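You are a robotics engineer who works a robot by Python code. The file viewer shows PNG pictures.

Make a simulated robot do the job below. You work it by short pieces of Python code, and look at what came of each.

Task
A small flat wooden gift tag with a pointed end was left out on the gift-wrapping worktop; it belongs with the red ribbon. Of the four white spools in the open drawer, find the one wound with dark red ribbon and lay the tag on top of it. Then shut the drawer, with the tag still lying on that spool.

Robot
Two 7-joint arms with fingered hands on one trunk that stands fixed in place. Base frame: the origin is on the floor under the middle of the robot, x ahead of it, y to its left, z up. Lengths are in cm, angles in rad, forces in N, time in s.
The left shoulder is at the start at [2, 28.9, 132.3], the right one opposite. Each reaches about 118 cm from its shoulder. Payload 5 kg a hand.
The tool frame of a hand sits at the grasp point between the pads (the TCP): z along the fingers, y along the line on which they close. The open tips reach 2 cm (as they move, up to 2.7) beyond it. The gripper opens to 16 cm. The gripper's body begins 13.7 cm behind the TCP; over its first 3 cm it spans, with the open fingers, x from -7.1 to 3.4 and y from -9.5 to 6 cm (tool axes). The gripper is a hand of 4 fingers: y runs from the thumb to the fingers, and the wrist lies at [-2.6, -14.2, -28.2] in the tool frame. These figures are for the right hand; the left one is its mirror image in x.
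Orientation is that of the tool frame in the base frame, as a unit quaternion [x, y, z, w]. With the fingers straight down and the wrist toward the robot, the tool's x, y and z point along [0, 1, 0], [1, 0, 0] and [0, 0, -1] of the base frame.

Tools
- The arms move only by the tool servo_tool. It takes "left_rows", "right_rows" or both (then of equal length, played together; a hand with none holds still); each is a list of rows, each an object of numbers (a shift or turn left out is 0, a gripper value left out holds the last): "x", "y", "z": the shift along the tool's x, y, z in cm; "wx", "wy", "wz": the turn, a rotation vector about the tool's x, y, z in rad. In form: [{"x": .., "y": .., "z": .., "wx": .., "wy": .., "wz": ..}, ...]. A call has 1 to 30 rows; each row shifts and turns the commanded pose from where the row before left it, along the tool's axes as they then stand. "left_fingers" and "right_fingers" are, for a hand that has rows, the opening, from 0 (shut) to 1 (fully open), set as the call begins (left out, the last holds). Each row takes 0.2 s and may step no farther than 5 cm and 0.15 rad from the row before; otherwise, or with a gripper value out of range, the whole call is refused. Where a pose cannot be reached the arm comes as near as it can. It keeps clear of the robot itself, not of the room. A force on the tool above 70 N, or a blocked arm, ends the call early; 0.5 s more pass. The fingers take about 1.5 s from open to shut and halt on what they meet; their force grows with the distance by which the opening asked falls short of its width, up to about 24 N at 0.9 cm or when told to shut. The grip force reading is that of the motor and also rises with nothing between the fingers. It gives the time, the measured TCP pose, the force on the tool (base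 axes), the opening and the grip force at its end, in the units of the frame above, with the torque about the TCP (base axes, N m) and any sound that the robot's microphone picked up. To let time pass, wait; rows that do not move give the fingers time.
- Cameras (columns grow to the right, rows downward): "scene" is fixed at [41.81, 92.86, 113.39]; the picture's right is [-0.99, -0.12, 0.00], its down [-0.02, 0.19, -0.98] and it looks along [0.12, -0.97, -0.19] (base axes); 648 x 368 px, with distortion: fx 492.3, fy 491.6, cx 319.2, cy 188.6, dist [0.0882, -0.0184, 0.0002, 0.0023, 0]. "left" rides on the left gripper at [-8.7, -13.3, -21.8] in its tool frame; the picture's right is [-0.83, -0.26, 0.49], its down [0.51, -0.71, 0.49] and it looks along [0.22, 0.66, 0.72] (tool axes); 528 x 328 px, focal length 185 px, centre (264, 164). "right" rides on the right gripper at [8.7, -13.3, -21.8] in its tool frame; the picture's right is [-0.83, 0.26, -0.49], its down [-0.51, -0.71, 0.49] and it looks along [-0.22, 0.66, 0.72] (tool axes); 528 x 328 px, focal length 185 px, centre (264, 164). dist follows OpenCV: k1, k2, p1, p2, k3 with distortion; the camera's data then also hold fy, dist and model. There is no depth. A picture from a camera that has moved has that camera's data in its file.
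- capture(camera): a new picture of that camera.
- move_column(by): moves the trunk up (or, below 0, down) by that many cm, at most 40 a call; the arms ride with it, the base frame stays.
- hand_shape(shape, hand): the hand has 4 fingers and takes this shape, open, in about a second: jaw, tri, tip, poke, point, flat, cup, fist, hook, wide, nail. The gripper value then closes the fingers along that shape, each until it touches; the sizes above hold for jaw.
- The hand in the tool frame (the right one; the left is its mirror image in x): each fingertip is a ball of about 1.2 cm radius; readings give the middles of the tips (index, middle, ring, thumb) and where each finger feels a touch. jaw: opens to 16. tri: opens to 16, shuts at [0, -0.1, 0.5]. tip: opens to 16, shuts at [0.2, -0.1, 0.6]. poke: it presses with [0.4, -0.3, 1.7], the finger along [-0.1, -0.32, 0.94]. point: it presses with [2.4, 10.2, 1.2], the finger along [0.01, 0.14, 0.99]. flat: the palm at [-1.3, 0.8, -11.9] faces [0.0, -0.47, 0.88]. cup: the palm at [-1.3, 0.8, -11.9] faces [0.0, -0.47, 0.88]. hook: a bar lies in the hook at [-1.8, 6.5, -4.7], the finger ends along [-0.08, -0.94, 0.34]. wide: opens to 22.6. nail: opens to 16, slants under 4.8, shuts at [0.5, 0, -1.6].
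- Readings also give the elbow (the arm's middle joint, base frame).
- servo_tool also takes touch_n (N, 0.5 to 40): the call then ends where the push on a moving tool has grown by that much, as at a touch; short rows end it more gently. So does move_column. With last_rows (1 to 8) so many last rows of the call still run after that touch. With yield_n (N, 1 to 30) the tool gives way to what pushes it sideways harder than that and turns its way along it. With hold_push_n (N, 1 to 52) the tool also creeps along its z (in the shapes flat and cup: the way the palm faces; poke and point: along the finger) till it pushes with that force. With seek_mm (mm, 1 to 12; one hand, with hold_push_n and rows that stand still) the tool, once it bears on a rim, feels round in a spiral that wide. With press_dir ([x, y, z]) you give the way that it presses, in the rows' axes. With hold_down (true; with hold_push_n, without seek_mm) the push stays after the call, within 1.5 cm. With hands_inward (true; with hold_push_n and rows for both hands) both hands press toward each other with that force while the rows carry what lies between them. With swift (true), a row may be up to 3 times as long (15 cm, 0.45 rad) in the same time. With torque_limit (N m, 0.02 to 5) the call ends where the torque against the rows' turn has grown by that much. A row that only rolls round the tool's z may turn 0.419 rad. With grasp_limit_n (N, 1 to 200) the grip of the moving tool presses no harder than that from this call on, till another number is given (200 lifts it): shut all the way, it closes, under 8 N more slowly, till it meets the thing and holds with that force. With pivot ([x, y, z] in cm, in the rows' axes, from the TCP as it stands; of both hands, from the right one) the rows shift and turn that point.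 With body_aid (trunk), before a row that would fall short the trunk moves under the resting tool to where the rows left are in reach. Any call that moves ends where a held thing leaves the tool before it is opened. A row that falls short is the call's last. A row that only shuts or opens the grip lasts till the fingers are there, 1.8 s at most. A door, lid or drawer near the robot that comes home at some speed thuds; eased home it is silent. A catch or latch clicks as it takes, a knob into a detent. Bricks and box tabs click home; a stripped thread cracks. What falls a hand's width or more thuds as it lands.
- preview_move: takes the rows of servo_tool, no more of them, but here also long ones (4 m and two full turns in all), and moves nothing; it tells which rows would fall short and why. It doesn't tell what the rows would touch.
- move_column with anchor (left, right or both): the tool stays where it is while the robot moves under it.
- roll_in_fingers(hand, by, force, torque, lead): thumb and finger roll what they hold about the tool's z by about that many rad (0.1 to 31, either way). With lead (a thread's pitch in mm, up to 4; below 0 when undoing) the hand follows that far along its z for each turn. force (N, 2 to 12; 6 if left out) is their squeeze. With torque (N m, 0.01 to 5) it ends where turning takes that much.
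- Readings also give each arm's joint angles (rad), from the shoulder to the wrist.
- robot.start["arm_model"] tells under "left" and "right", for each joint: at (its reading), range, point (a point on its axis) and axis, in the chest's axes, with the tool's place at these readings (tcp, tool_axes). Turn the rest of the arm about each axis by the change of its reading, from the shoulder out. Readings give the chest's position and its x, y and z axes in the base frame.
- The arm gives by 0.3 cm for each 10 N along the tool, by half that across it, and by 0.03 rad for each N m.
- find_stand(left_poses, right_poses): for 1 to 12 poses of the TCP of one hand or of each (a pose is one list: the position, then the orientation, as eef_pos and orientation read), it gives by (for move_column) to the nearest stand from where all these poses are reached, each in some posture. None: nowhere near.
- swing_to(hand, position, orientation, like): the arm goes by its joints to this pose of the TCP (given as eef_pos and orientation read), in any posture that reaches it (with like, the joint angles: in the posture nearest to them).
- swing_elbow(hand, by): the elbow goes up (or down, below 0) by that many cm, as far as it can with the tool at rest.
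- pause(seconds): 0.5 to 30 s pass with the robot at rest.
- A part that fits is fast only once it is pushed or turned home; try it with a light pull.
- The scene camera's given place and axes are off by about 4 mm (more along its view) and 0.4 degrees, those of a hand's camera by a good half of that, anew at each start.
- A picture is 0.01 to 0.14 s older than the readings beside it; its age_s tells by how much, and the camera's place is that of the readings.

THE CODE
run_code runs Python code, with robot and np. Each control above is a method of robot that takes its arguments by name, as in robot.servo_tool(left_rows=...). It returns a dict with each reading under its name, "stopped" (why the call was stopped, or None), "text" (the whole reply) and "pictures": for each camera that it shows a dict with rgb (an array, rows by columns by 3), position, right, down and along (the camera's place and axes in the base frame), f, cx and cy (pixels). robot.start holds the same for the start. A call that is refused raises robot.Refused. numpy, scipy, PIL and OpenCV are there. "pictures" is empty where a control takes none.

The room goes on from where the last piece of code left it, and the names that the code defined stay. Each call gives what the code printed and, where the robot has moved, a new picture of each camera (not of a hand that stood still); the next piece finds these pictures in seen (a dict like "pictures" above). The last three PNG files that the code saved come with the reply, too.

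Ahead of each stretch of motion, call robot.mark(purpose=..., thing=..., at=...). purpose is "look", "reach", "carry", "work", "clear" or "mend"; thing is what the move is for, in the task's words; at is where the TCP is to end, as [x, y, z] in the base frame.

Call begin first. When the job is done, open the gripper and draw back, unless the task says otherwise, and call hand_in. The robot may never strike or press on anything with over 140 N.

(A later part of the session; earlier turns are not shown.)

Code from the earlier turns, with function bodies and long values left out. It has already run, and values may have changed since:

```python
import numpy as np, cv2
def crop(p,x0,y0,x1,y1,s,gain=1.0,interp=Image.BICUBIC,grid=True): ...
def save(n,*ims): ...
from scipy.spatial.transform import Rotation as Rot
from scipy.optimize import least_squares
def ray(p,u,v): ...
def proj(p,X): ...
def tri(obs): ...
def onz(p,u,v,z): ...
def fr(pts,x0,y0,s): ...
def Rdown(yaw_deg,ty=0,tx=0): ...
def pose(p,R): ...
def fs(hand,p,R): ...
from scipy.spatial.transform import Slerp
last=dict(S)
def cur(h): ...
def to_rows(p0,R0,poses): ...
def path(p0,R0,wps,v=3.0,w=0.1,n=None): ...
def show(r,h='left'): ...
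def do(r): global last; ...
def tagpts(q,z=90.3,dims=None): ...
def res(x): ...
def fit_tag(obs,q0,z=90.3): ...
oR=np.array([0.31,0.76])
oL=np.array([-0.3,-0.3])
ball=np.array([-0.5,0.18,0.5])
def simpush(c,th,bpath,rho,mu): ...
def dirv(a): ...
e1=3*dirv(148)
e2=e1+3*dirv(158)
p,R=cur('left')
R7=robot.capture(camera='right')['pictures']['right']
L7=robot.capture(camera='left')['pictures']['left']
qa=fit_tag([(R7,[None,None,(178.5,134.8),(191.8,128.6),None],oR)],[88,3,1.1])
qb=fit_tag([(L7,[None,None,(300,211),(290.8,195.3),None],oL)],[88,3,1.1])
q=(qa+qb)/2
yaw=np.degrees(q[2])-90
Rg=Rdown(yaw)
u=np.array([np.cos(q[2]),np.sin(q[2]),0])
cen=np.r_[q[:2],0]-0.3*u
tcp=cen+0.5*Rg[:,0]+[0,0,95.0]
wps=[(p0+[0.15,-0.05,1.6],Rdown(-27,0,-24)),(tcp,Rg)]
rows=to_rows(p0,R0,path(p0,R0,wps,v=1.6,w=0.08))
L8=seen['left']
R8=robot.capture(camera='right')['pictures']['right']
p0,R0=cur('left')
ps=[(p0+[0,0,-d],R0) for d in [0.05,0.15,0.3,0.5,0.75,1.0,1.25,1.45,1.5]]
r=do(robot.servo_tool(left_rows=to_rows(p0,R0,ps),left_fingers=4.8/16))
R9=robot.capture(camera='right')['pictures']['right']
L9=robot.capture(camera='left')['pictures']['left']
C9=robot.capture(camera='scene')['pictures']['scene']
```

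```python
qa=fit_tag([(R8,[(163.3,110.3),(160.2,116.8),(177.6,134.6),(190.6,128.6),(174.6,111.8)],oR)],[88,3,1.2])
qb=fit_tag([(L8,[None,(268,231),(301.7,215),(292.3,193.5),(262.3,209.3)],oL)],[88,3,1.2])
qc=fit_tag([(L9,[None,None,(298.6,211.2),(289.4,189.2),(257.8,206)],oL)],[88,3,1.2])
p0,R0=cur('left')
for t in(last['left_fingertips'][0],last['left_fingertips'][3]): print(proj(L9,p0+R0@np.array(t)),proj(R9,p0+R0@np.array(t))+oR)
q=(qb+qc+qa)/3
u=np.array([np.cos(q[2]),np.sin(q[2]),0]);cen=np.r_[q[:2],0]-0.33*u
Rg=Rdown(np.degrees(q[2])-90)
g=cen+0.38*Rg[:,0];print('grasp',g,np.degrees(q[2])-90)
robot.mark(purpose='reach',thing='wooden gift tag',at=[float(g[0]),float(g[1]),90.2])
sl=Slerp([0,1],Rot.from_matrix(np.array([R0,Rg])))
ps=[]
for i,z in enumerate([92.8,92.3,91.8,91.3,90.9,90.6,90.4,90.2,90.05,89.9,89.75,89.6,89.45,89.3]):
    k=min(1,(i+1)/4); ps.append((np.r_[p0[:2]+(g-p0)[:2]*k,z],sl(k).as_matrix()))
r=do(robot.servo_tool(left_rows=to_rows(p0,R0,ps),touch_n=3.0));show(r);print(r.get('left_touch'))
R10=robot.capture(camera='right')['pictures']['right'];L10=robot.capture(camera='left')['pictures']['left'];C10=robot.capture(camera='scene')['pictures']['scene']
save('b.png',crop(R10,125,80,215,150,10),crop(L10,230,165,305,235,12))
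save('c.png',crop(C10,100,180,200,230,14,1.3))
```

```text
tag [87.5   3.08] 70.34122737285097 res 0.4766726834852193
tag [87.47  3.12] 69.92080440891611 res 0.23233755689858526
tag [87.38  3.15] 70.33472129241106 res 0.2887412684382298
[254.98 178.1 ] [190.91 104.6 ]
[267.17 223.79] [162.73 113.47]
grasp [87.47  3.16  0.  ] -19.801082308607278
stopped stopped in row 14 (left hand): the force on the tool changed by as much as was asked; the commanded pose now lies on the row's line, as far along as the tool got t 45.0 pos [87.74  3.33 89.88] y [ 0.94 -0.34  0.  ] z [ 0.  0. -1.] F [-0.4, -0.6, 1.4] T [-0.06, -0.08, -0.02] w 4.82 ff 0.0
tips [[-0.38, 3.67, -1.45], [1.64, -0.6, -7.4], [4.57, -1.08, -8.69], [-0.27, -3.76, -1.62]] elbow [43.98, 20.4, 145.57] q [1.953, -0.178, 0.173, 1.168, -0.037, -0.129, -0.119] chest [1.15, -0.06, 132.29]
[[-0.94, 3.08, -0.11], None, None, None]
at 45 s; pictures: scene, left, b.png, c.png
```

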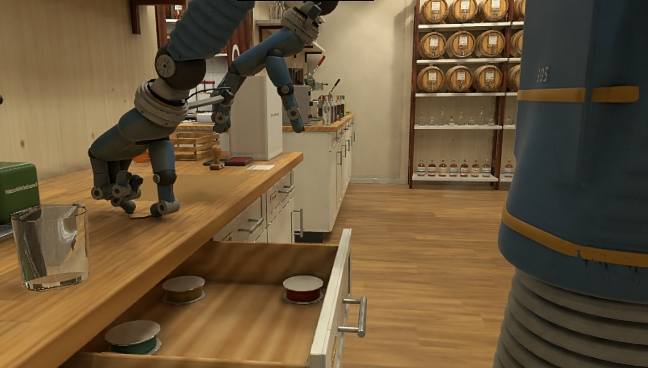

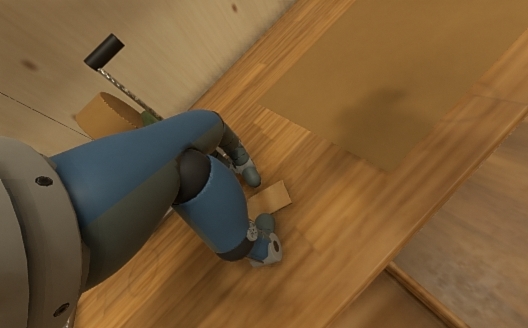

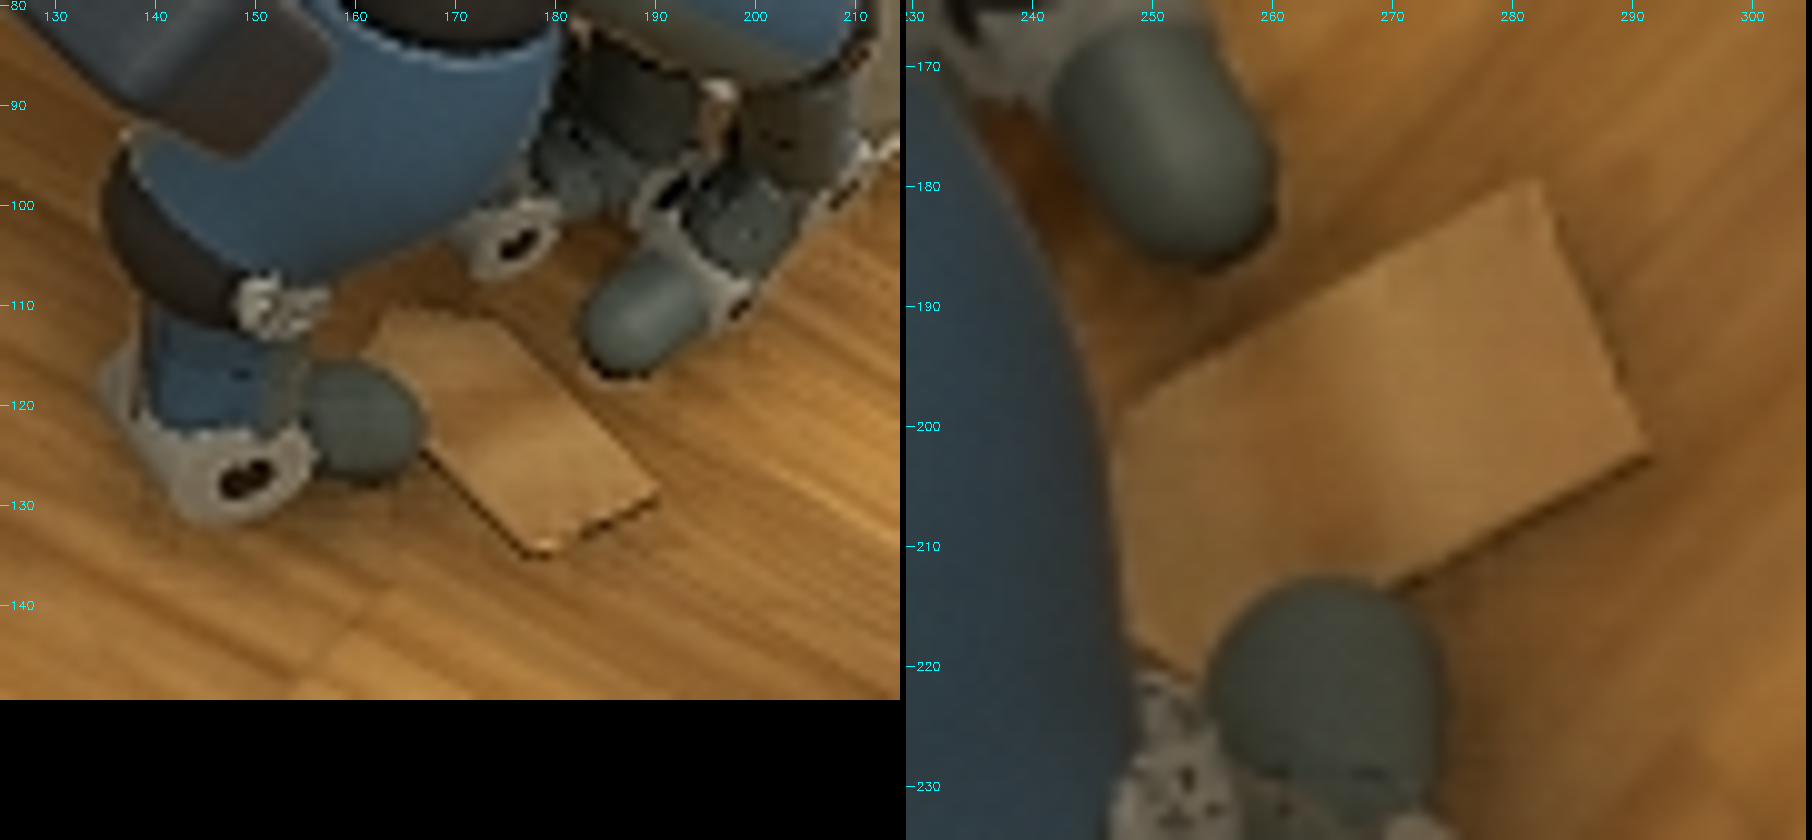

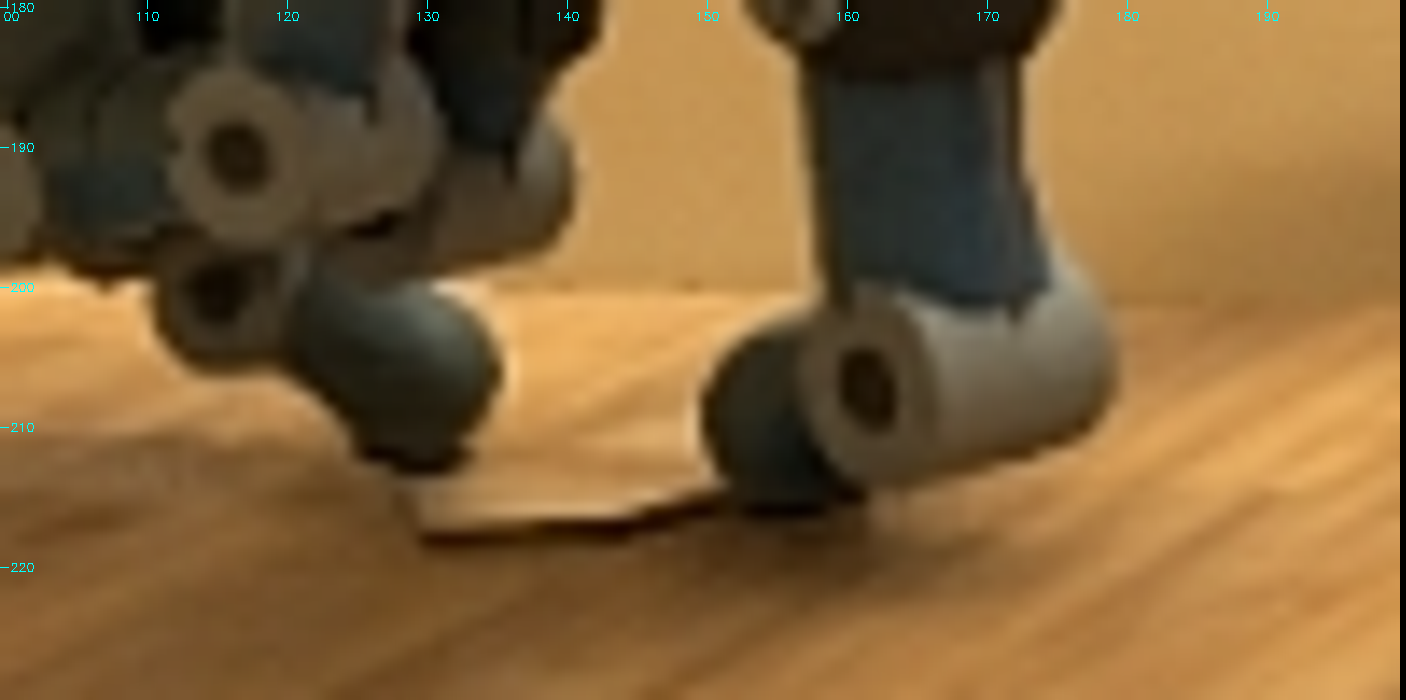

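```python
p,R=cur('left')
T=tagpts(q,90.0)
print('tag bottom corners',[proj(C10,X) for X in T])
for t in([-0.9,3.08,-0.11],[-0.4,3.08,-0.11],[0.2,3.08,-0.11],[-0.9,-3.1,-0.11],[-0.3,-3.1,-0.11],[0.3,-3.1,-0.11],[0.3,-4,-0.11],[-0.38,3.67,-1.45],[-0.27,-3.76,-1.62]):
    print(t,p+R@np.array(t),proj(C10,p+R@np.array(t)))
save('c.png',crop(C10,115,195,185,225,26,1.8))
```

```text
tag bottom corners [array([129.75, 217.52]), array([143.67, 216.85]), array([166.31, 210.35]), array([151.76, 208.37]), array([128.64, 214.66])]
[-0.9, 3.08, -0.11] [90.33  1.43 89.99] [134.97 210.94]
[-0.4, 3.08, -0.11] [90.5   1.9  89.99] [132.98 211.47]
[0.2, 3.08, -0.11] [90.7   2.47 89.99] [130.56 212.12]
[-0.9, -3.1, -0.11] [84.52  3.54 89.99] [158.39 214.28]
[-0.3, -3.1, -0.11] [84.72  4.11 89.99] [156.07 214.95]
[0.3, -3.1, -0.11] [84.93  4.67 89.99] [153.72 215.63]
[0.3, -4, -0.11] [84.08  4.98 89.99] [157.25 216.14]
[-0.38, 3.67, -1.45] [91.06  1.72 91.33] [130.23 204.64]
[-0.27, -3.76, -1.62] [84.11  4.36 91.5 ] [158.05 207.75]
at 45 s; pictures: c.png
```

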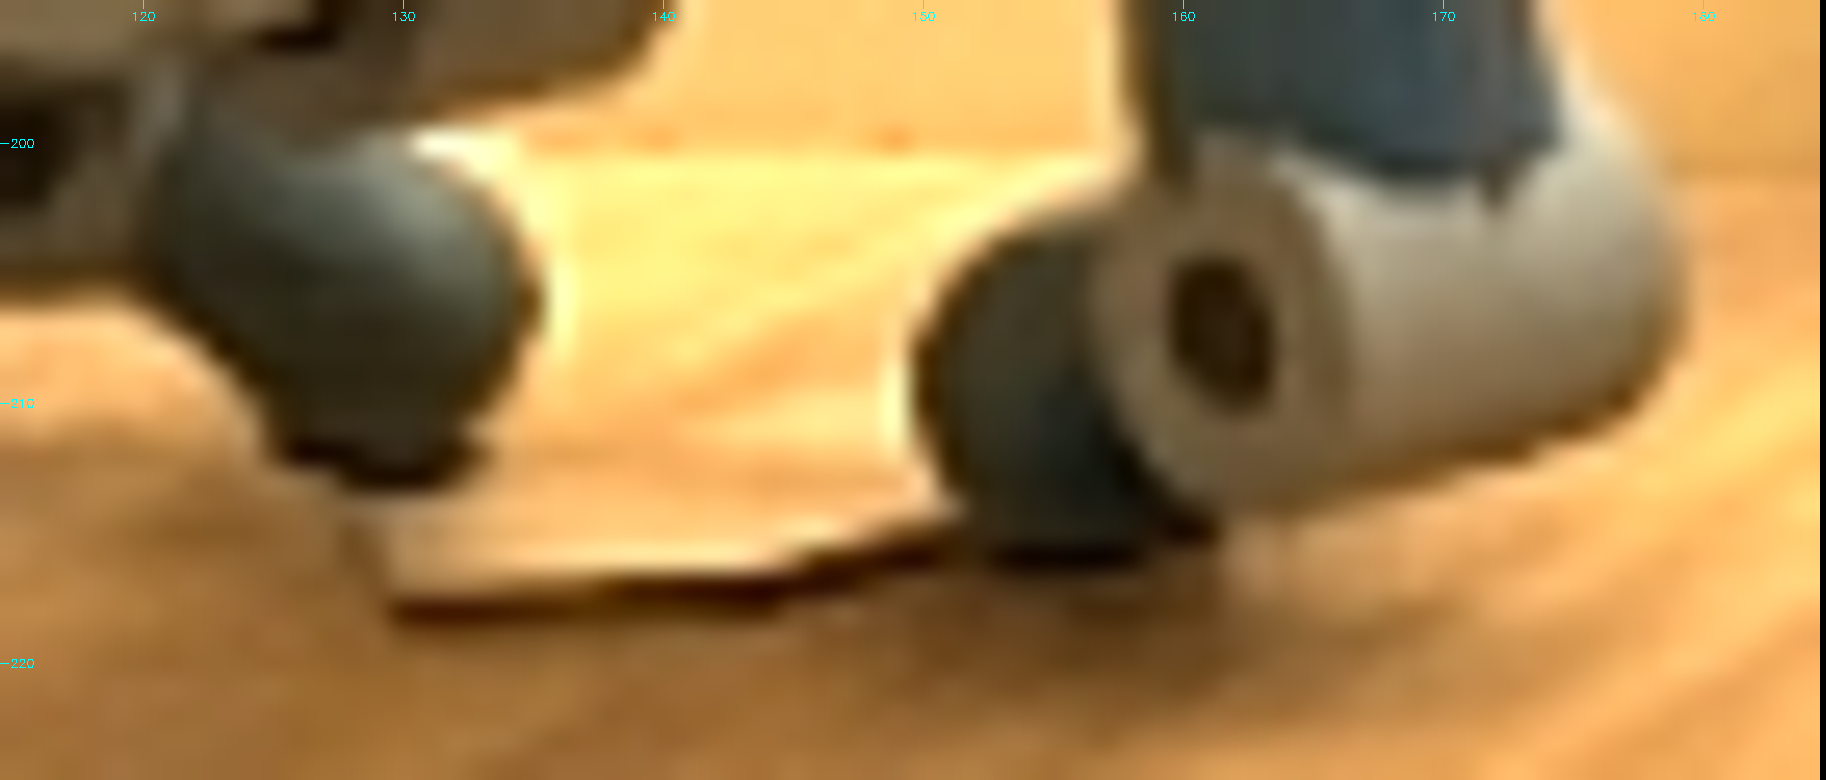

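```python
r=do(robot.servo_tool(left_rows=[{'z':0}]*3,hold_push_n=3.0));show(r);print(r.get('left_touch'))
r=do(robot.servo_tool(left_rows=[{'z':0}]*6,left_fingers=0.0,grasp_limit_n=5,hold_push_n=3.0));show(r);print(r['text'])
R11=robot.capture(camera='right')['pictures']['right'];L11=robot.capture(camera='left')['pictures']['left'];C11=robot.capture(camera='scene')['pictures']['scene']
save('b.png',crop(R11,125,80,215,150,10),crop(L11,230,165,305,235,12))
save('c.png',crop(C11,115,195,185,225,24,1.6))
```

```text
stopped None t 46.3 pos [87.74  3.3  89.91] y [ 0.94 -0.34  0.  ] z [ 0. -0. -1.] F [-2.5, -0.4, 3.0] T [-0.07, -0.12, -0.02] w 4.79 ff 0.1
tips [[-0.38, 3.67, -1.45], [1.64, -0.6, -7.4], [4.57, -1.08, -8.69], [-0.27, -3.76, -1.62]] elbow [44.04, 20.61, 145.16] q [1.951, -0.176, 0.175, 1.168, -0.037, -0.127, -0.12] chest [1.11, -0.19, 132.25]
[[-0.97, 3.06, -0.13], None, None, None]
stopped None t 49.0 pos [87.72  3.32 89.86] y [ 0.94 -0.34  0.  ] z [ 0.  0. -1.] F [-1.5, 0.1, 3.4] T [-0.03, -0.01, -0.02] w 3.13 ff 5.2
tips [[-0.48, 2.73, -1.48], [1.54, -0.45, -8.99], [4.54, -0.8, -10.14], [-0.34, -3.12, -1.72]] elbow [44.02, 20.61, 145.14] q [1.951, -0.178, 0.173, 1.164, -0.037, -0.133, -0.119] chest [1.13, -0.2, 132.25]
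t: 49.0
left_eef_pos: [87.72, 3.32, 89.86]
left_orientation: [0.819, 0.574, 0.0, 0.0]
left_contact_force: [-1.5, 0.1, 3.4]
left_mean force: [-1.18, -0.29, 3.6]
left_torque: [-0.03, -0.01, -0.02]
left_grip_width: 3.13
left_finger_force: 5.2
left_shape: nail
left_fingertips: [[-0.48, 2.73, -1.48], [1.54, -0.45, -8.99], [4.54, -0.8, -10.14], [-0.34, -3.12, -1.72]]
left_touch: [[-0.08, 1.95, -0.45], -, -, [0.41, -2.09, -0.37]]
left_joint angles: [1.951, -0.178, 0.173, 1.164, -0.037, -0.133, -0.119]
left_elbow: [44.02, 20.61, 145.14]
right_eef_pos: [69.68, -19.51, 106.28]
right_orientation: [0.708, 0.707, -0.001, -0.001]
right_contact_force: [0.8, 1.2, 0.0]
right_mean force: [0.13, -0.11, -0.07]
right_torque: [-0.01, -0.02, -0.02]
right_grip_width: 15.97
right_finger_force: 0.1
right_shape: jaw
right_fingertips: [[1.07, 9.06, 0.48], [-1.86, 9.18, 0.57], [-4.83, 9.37, 0.02], [-0.09, -9.24, 0.28]]
right_joint angles: [2.569, -0.131, 0.066, 1.986, 0.262, 0.073, -0.117]
right_elbow: [28.83, -23.1, 167.75]
left joints allow a turn about the tool's z of: [0.873, -0.175]
trunk travel left (down, up): [-32.5, 36.5]
chest position: [1.13, -0.2, 132.25]
chest axes: [[1.0, 0.0, -0.0084], [0.0, 1.0, 0.0007], [0.0084, -0.0007, 1.0]]
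at 49 s; pictures: scene, left, b.png, c.png
```

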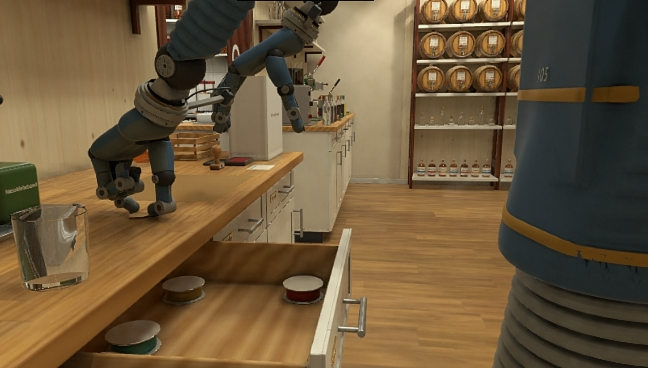

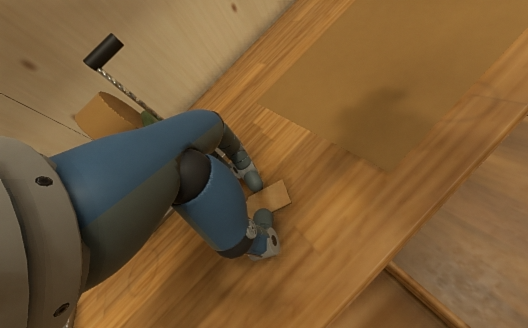

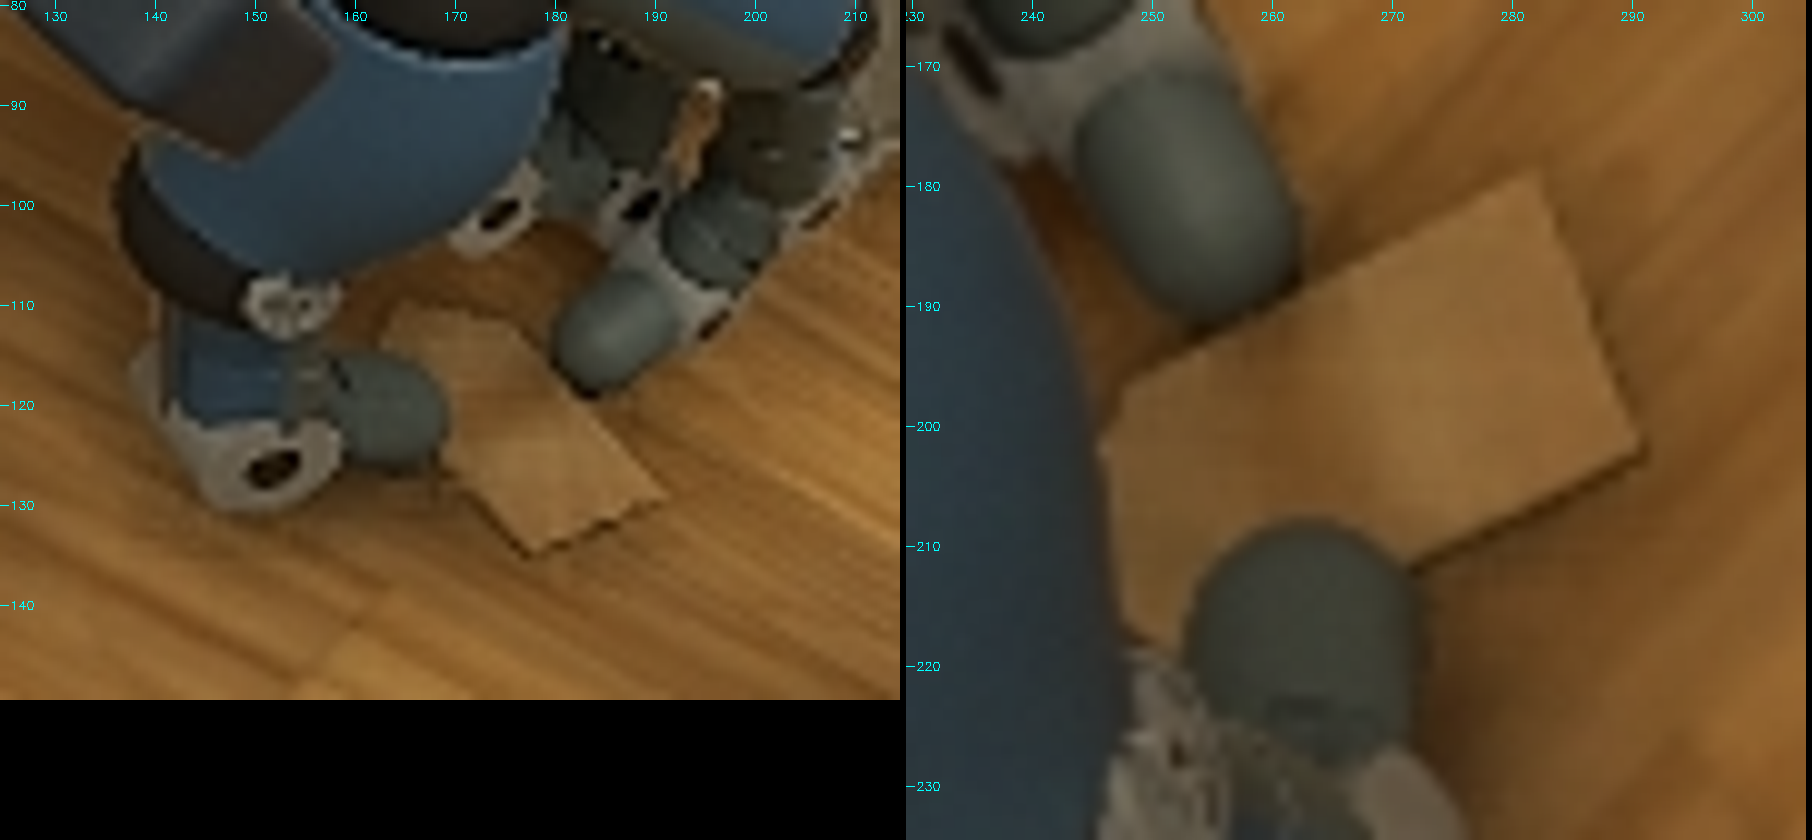

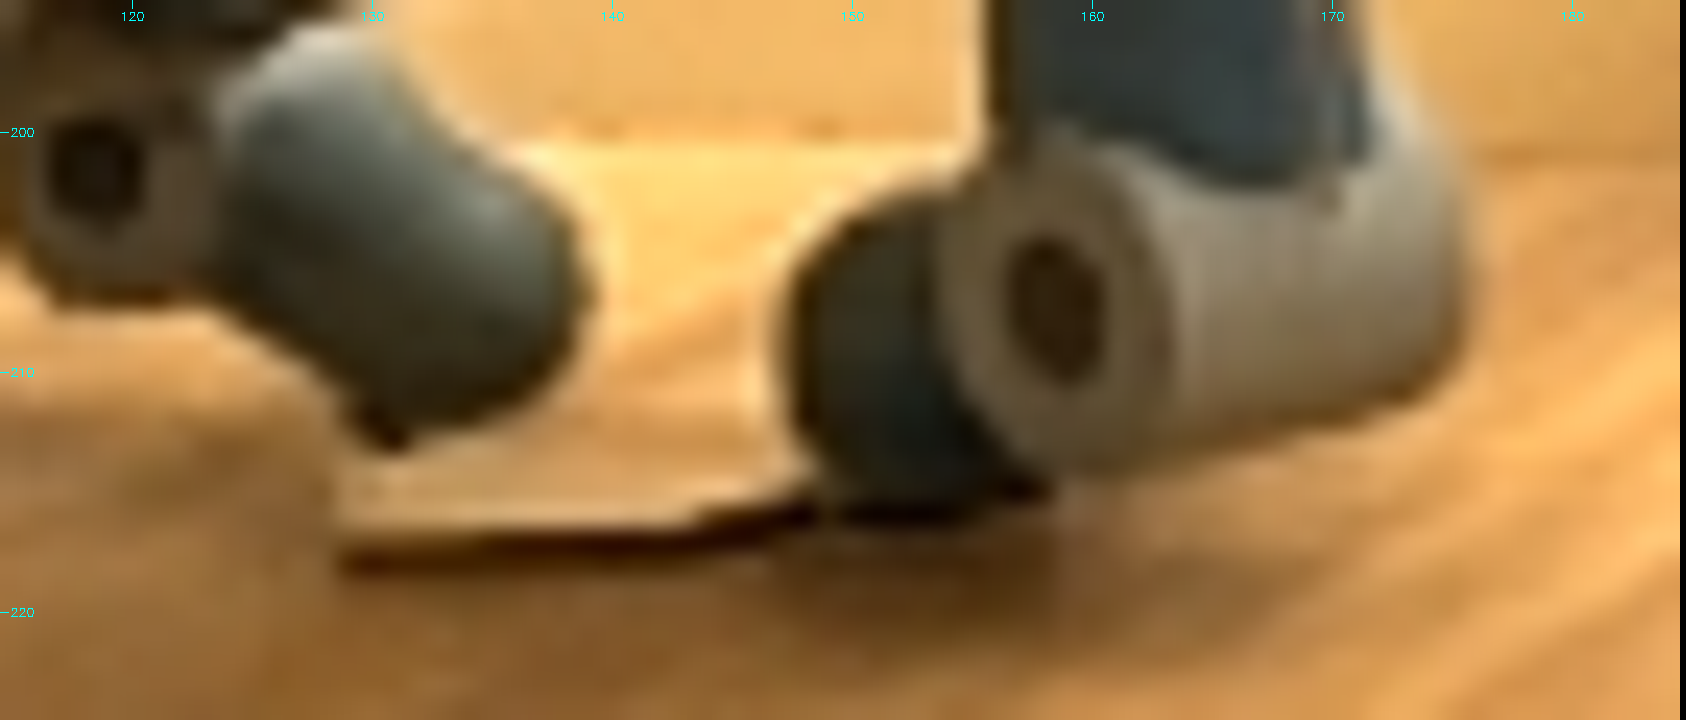

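```python
pg,Rg=cur('left')
robot.mark(purpose='carry',thing='wooden gift tag',at=[57.2,2.0,76.4])
r=do(robot.servo_tool(left_rows=[{'z':-0.4},{'z':-0.8},{'z':-0.8},{'z':-0.8},{'z':-0.6}]));show(r);print(r.get('left_touch'))
R12=robot.capture(camera='right')['pictures']['right'];L12=robot.capture(camera='left')['pictures']['left'];C12=robot.capture(camera='scene')['pictures']['scene']
save('b.png',crop(R12,125,60,225,140,9),crop(L12,230,165,305,235,12))
save('c.png',crop(C12,80,100,200,230,9,1.4))
```

```text
stopped None t 50.5 pos [87.71  3.3  93.06] y [ 0.94 -0.34 -0.  ] z [ 0.  0. -1.] F [-0.4, 0.2, 1.0] T [0.01, 0.0, 0.02] w 3.07 ff 5.2
tips [[-0.48, 2.73, -1.48], [1.54, -0.45, -8.99], [4.54, -0.8, -10.14], [-0.34, -3.12, -1.72]] elbow [43.53, 20.62, 147.89] q [2.007, -0.176, 0.18, 1.19, -0.033, -0.162, -0.115] chest [1.16, -0.2, 132.25]
[[0.33, 1.89, -0.45], None, None, [0.44, -2.06, -0.46]]
at 50 s; pictures: scene, left, b.png, c.png
```

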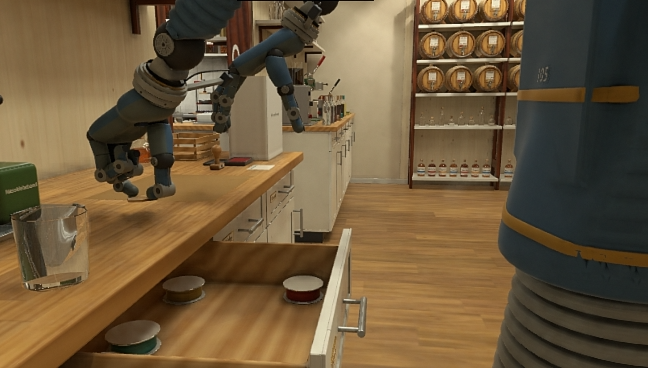

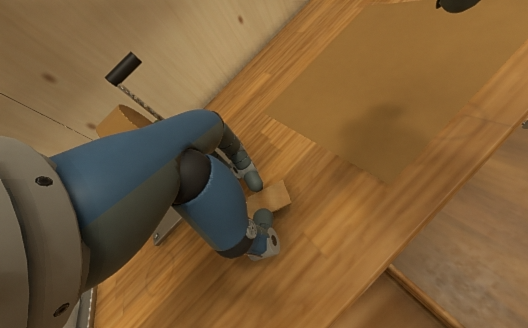

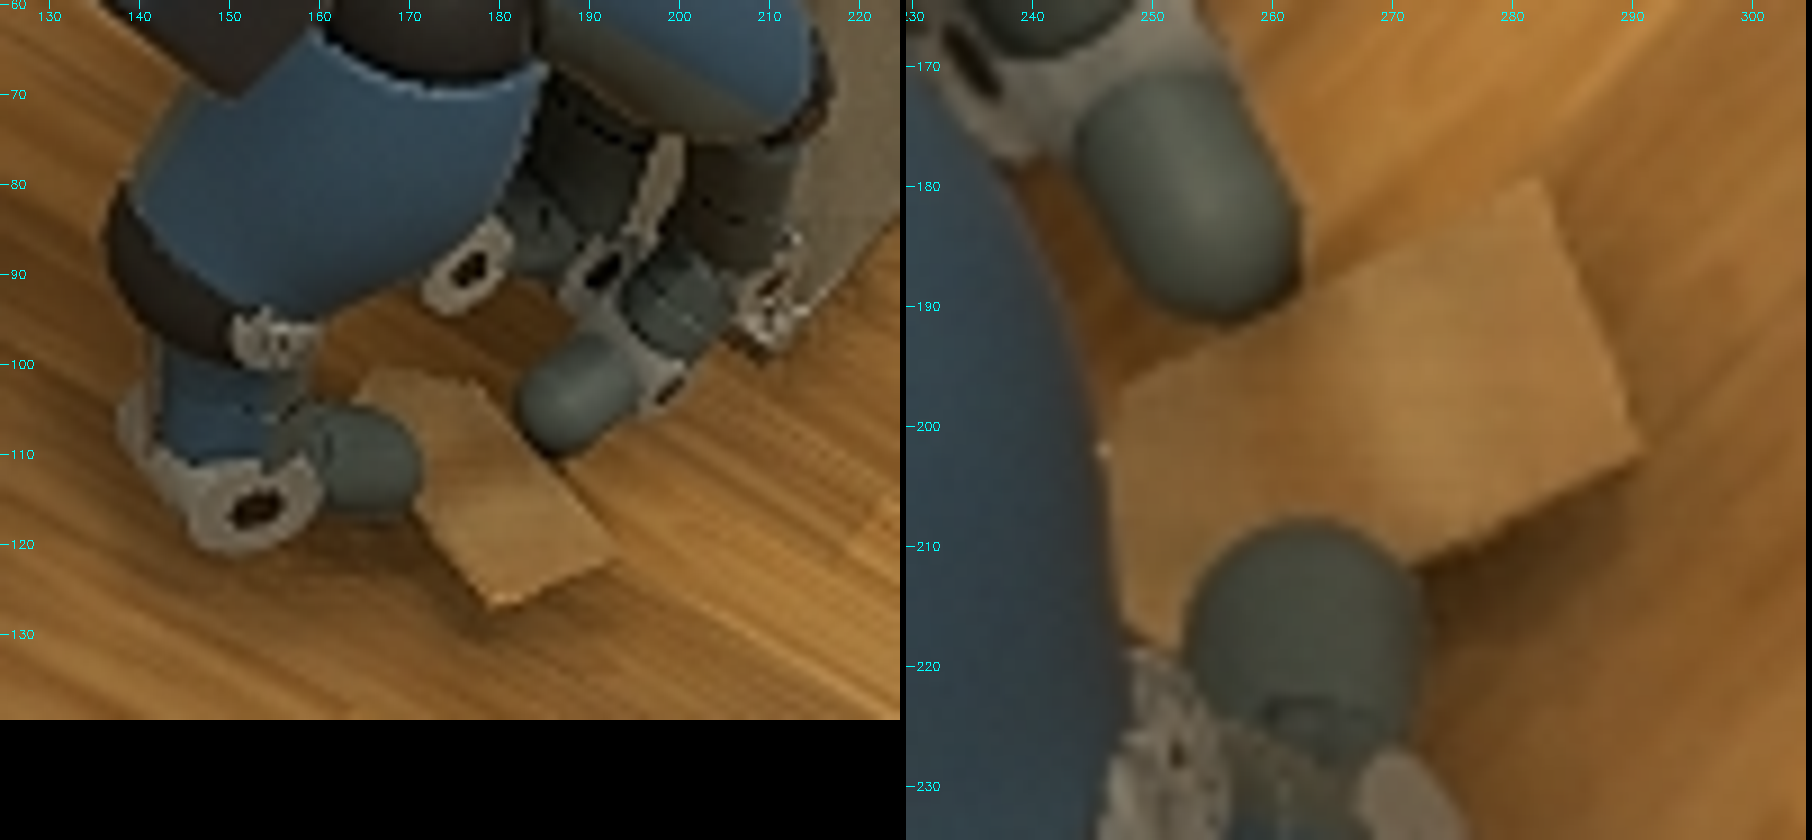

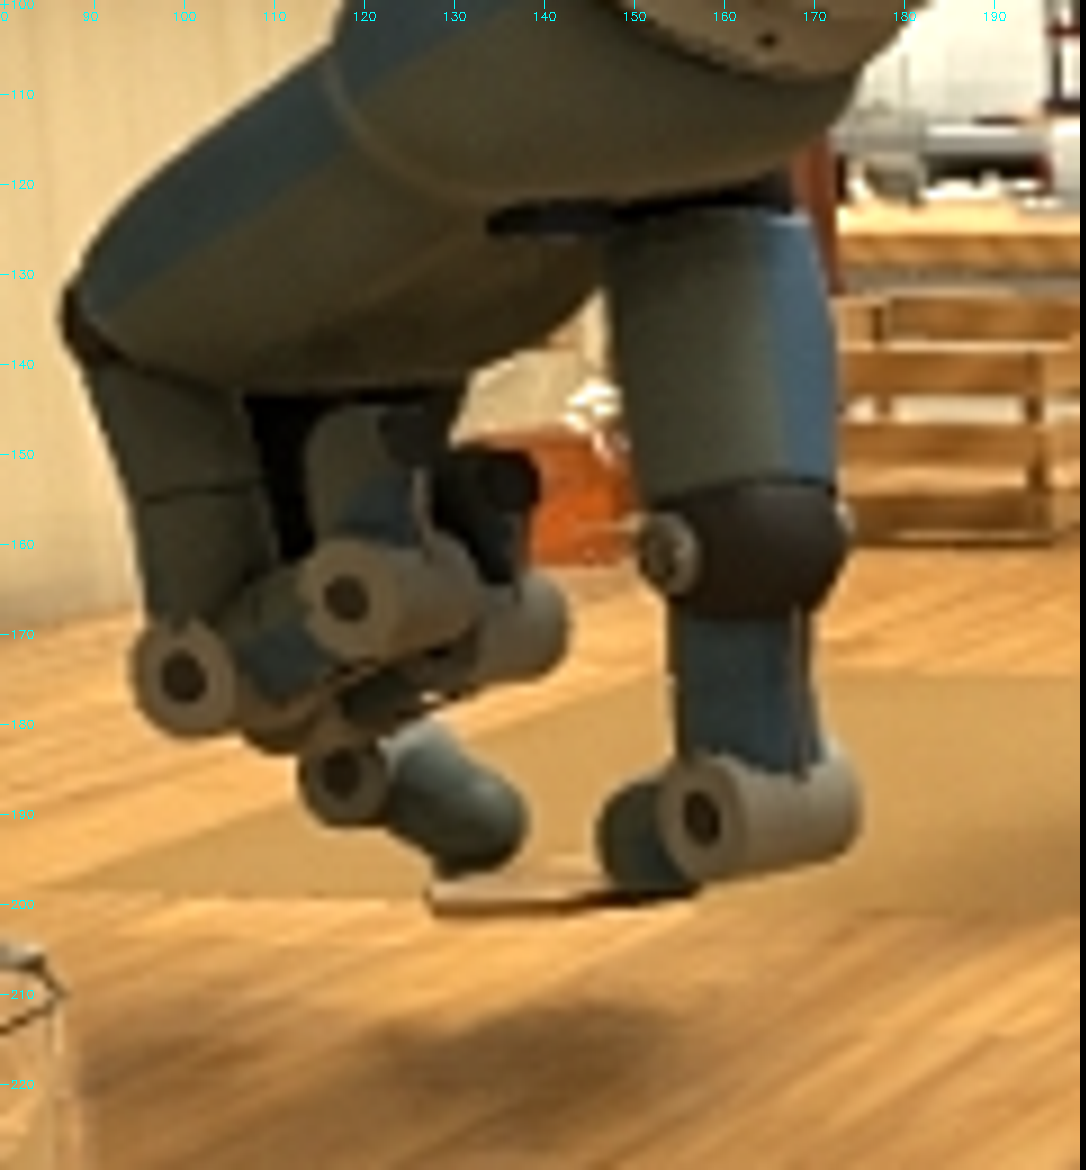

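```python
p,R=cur('left')
tl=lambda X:R.T@(X-p)
save('a.png',crop(L12,215,190,300,275,11))
print('MCP cap -x',tl(tri([(R12,*(np.array([155,97.5])-oR)),(L12,253,228)])[0]))
oC=np.array([-1.5,1.2])
def onx(pic,uv,xt):
    o,d=ray(pic,*uv);o=tl(o);d=R.T@d;return o+d*(xt-o[0])/d[0]
for name,uv,xs in(('IP cap+',(157.6,190.3),(1.5,2.5)),('MCP cap+',(153.5,161),(1.5,2.5)),('IP back',(175.3,189),(-1.5,-2.3)),('MCP back',(173,160),(-1,-1.8)),('meta back',(172.5,138),(-1,-1.8))):
    print(name,[onx(C12,np.array(uv)-oC,x) for x in xs])
for x in(-1.8,-2.4): print('IP cap-',onx(R12,np.array([152.8,116.2])-oR,x))
# tag in the tool frame
def tag_tool(pic,obs,off):
    def res(x):
        T=tagpts(x[:3],z=0);r=[]
        Rt=Rot.from_rotvec([0,0,0]).as_matrix()
        for X,uv in zip(T,obs):
            if uv: r+=list(proj(pic,X+[0,0,p[2]+0.44])+off-uv)
        return r
    f=least_squares(res,[p[0],p[1],1.2]);return tl(np.r_[f.x[:2],p[2]+0.44]),np.degrees(f.x[2]),np.abs(f.fun).max()
print(tag_tool(L12,[None,None,(290.8,201.8),(281.8,178.8),(247.5,196.8)],oL))
print(tag_tool(R12,[(166,100.3),None,(179.7,126.8),(193.5,121.3),(177.7,102.3)],oR))
```

```text
MCP cap -x [-1.71 -6.75 -8.23]
IP cap+ [array([ 1.5 , -6.06, -2.6 ]), array([ 2.5 , -7.06, -2.86])]
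MCP cap+ [array([ 1.5 , -5.51, -8.05]), array([ 2.5 , -6.52, -8.23])]
IP back [array([-1.5 , -7.53, -2.47]), array([-2.3 , -6.78, -2.26])]
MCP back [array([-1.  , -7.84, -8.1 ]), array([-1.8 , -7.08, -7.96])]
meta back [array([ -1.  ,  -8.03, -12.21]), array([ -1.8 ,  -7.28, -12.12])]
IP cap- [-1.8  -6.94 -3.62]
IP cap- [-2.4  -7.42 -4.47]
(array([-0.23, -0.16, -0.44]), np.float64(68.44069761272696), np.float64(0.3490031134976732))
(array([-0.43, -0.05, -0.44]), np.float64(67.69623034608033), np.float64(0.7407566306023909))
at 50 s; pictures: a.png
```

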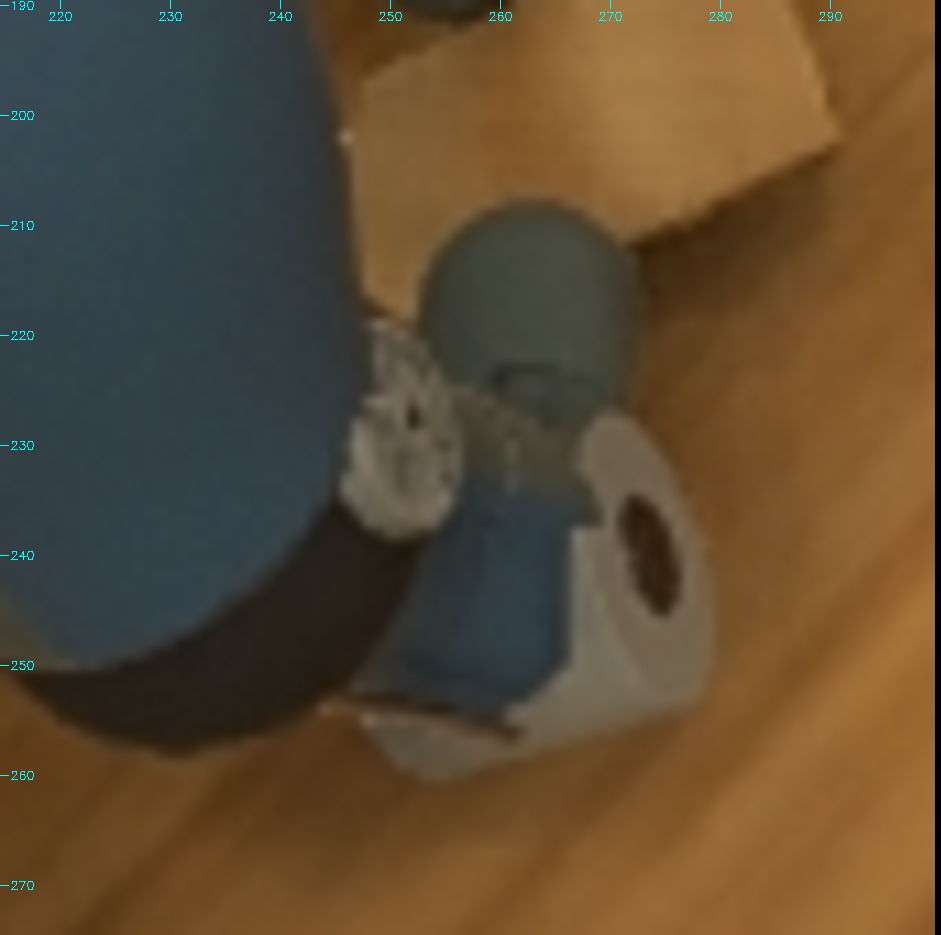

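```python
for nm,uv in(('DIP',(199,102.5)),('PIP',(210,91))): print(nm,[onx(R12,np.array(uv)-oR,x) for x in(-1.5,-2.0)])
print('DIP+',[onx(C12,np.array((117.5,185.5))-oC,x) for x in(0.3,0.7)])
def cyl(c,x0,x1,r):
    return [np.array([x,c[0]+r*np.cos(a),c[1]+r*np.sin(a)]) for x in(x0,x1) for a in np.linspace(0,2*np.pi,24,endpoint=False)]
def sph(c,r):
    return [np.array(c)+r*np.array([np.cos(a)*np.cos(b),np.sin(a)*np.cos(b),np.sin(b)]) for a in np.linspace(0,2*np.pi,24,endpoint=False) for b in np.linspace(-1.2,1.2,7)]
op=0.3
H=np.array(cyl((-6.3-op,-2.6),-1.2,1.6,1.25)+sph((-0.1,-6.3-op/2,-8.1),1.9)+sph((0,-6.3-op,-5.3),1.5)+sph((0,-6.3,-12),2.1)
  +cyl((4.9+op,-3.0),-1.6,0.6,1.1)+cyl((6.0+op,-6.0),-2.0,0.4,1.25)+sph((-1,5,-11),1.5))
tagT=np.array([-0.3,-0.1,-0.3])
for pit in(0,6,10,14):
    for yw in(0,-10,-20,-28,-35):
        Rr=Rdown(yw,0,pit);Q=(H-tagT)@Rr.T+[0,0,76.55+2.5*np.sin(np.radians(pit))]
        dx=max(50.0-Q[Q[:,2]<83.3,0].min(),49.2-Q[Q[:,2]<86,0].min())+0.4-56.45
        dy=-2.7-Q[Q[:,2]<83.4,1].min()+0.5-1.9
        print(pit,yw,round(dx,2),round(dy,2),round(np.hypot(max(dx,0),max(dy,0)),2))
```

```text
DIP [array([-1.5 ,  5.06, -2.61]), array([-2.  ,  4.39, -3.33])]
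PIP [array([-1.5 ,  7.59, -5.45]), array([-2.  ,  6.87, -6.11])]
DIP+ [array([ 0.3 ,  5.6 , -2.33]), array([ 0.7 ,  5.14, -2.43])]
0 0 1.95 -2.4 1.95
0 -10 1.79 -1.1 1.79
0 -20 1.54 0.11 1.54
0 -28 1.22 0.99 1.57
0 -35 0.81 1.68 1.87
6 0 1.42 -2.4 1.42
6 -10 1.46 -1.0 1.46
6 -20 1.27 0.3 1.31
6 -28 0.97 1.25 1.58
6 -35 0.58 2.0 2.08
10 0 1.2 -2.4 1.2
10 -10 1.24 -0.94 1.24
10 -20 1.07 0.42 1.15
10 -28 0.77 1.41 1.61
10 -35 0.4 2.19 2.23
14 0 0.95 -2.4 0.95
14 -10 1.0 -0.89 1.0
14 -20 0.84 0.52 0.98
14 -28 0.55 1.55 1.65
14 -35 0.2 2.36 2.37
at 50 s; pictures: none, as the robot has not moved
```

```python
Rpl=Rdown(-12,0,8)
p0,R0=cur('left')
robot.mark(purpose='carry',thing='wooden gift tag',at=[57.9,2.3,76.6])
wps=[(np.array([78,3.0,95.0]),Rdown(-17,0,2)),(np.array([66,2.7,93.0]),Rdown(-14,0,5)),(np.array([60.3,2.5,86.5]),Rpl),(np.array([58.9,2.4,80.0]),Rpl)]
ps=path(p0,R0,wps,v=2.6)
rows=to_rows(p0,R0,ps)
print(len(rows),robot.preview_move(left_rows=rows)['text'])
r=do(robot.servo_tool(left_rows=rows));show(r);print(r.get('left_touch'))
R13=robot.capture(camera='right')['pictures']['right'];L13=robot.capture(camera='left')['pictures']['left'];C13=robot.capture(camera='scene')['pictures']['scene']
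save('a.png',crop(R13,0,180,150,328,6,1.3),crop(L13,200,140,350,300,6,1.3))
save('c.png',crop(C13,230,190,370,320,8,1.4))
```

```text
19 every row is in reach
left fingertips at the last pose, as now bent (base frame): [[61.6, 1.3, 81.2], [60.0, 3.8, 89.0], [60.4, 6.7, 90.2], [56.0, 2.7, 82.2]]
stopped None t 54.7 pos [58.85  2.48 80.11] y [ 0.97 -0.2  -0.14] z [-0.14  0.02 -0.99] F [-0.5, 0.8, -0.8] T [-0.03, 0.0, 0.02] w 3.07 ff 4.9
tips [[-0.48, 2.73, -1.48], [1.54, -0.45, -8.99], [4.54, -0.8, -10.14], [-0.34, -3.12, -1.72]] elbow [39.56, 12.77, 150.36] q [2.103, -0.356, 0.232, 1.895, 0.363, 0.354, -0.168] chest [1.04, -0.23, 132.14]
[[0.35, 1.92, -0.35], None, None, [0.42, -2.1, -0.45]]
at 55 s; pictures: scene, left, a.png, c.png
```

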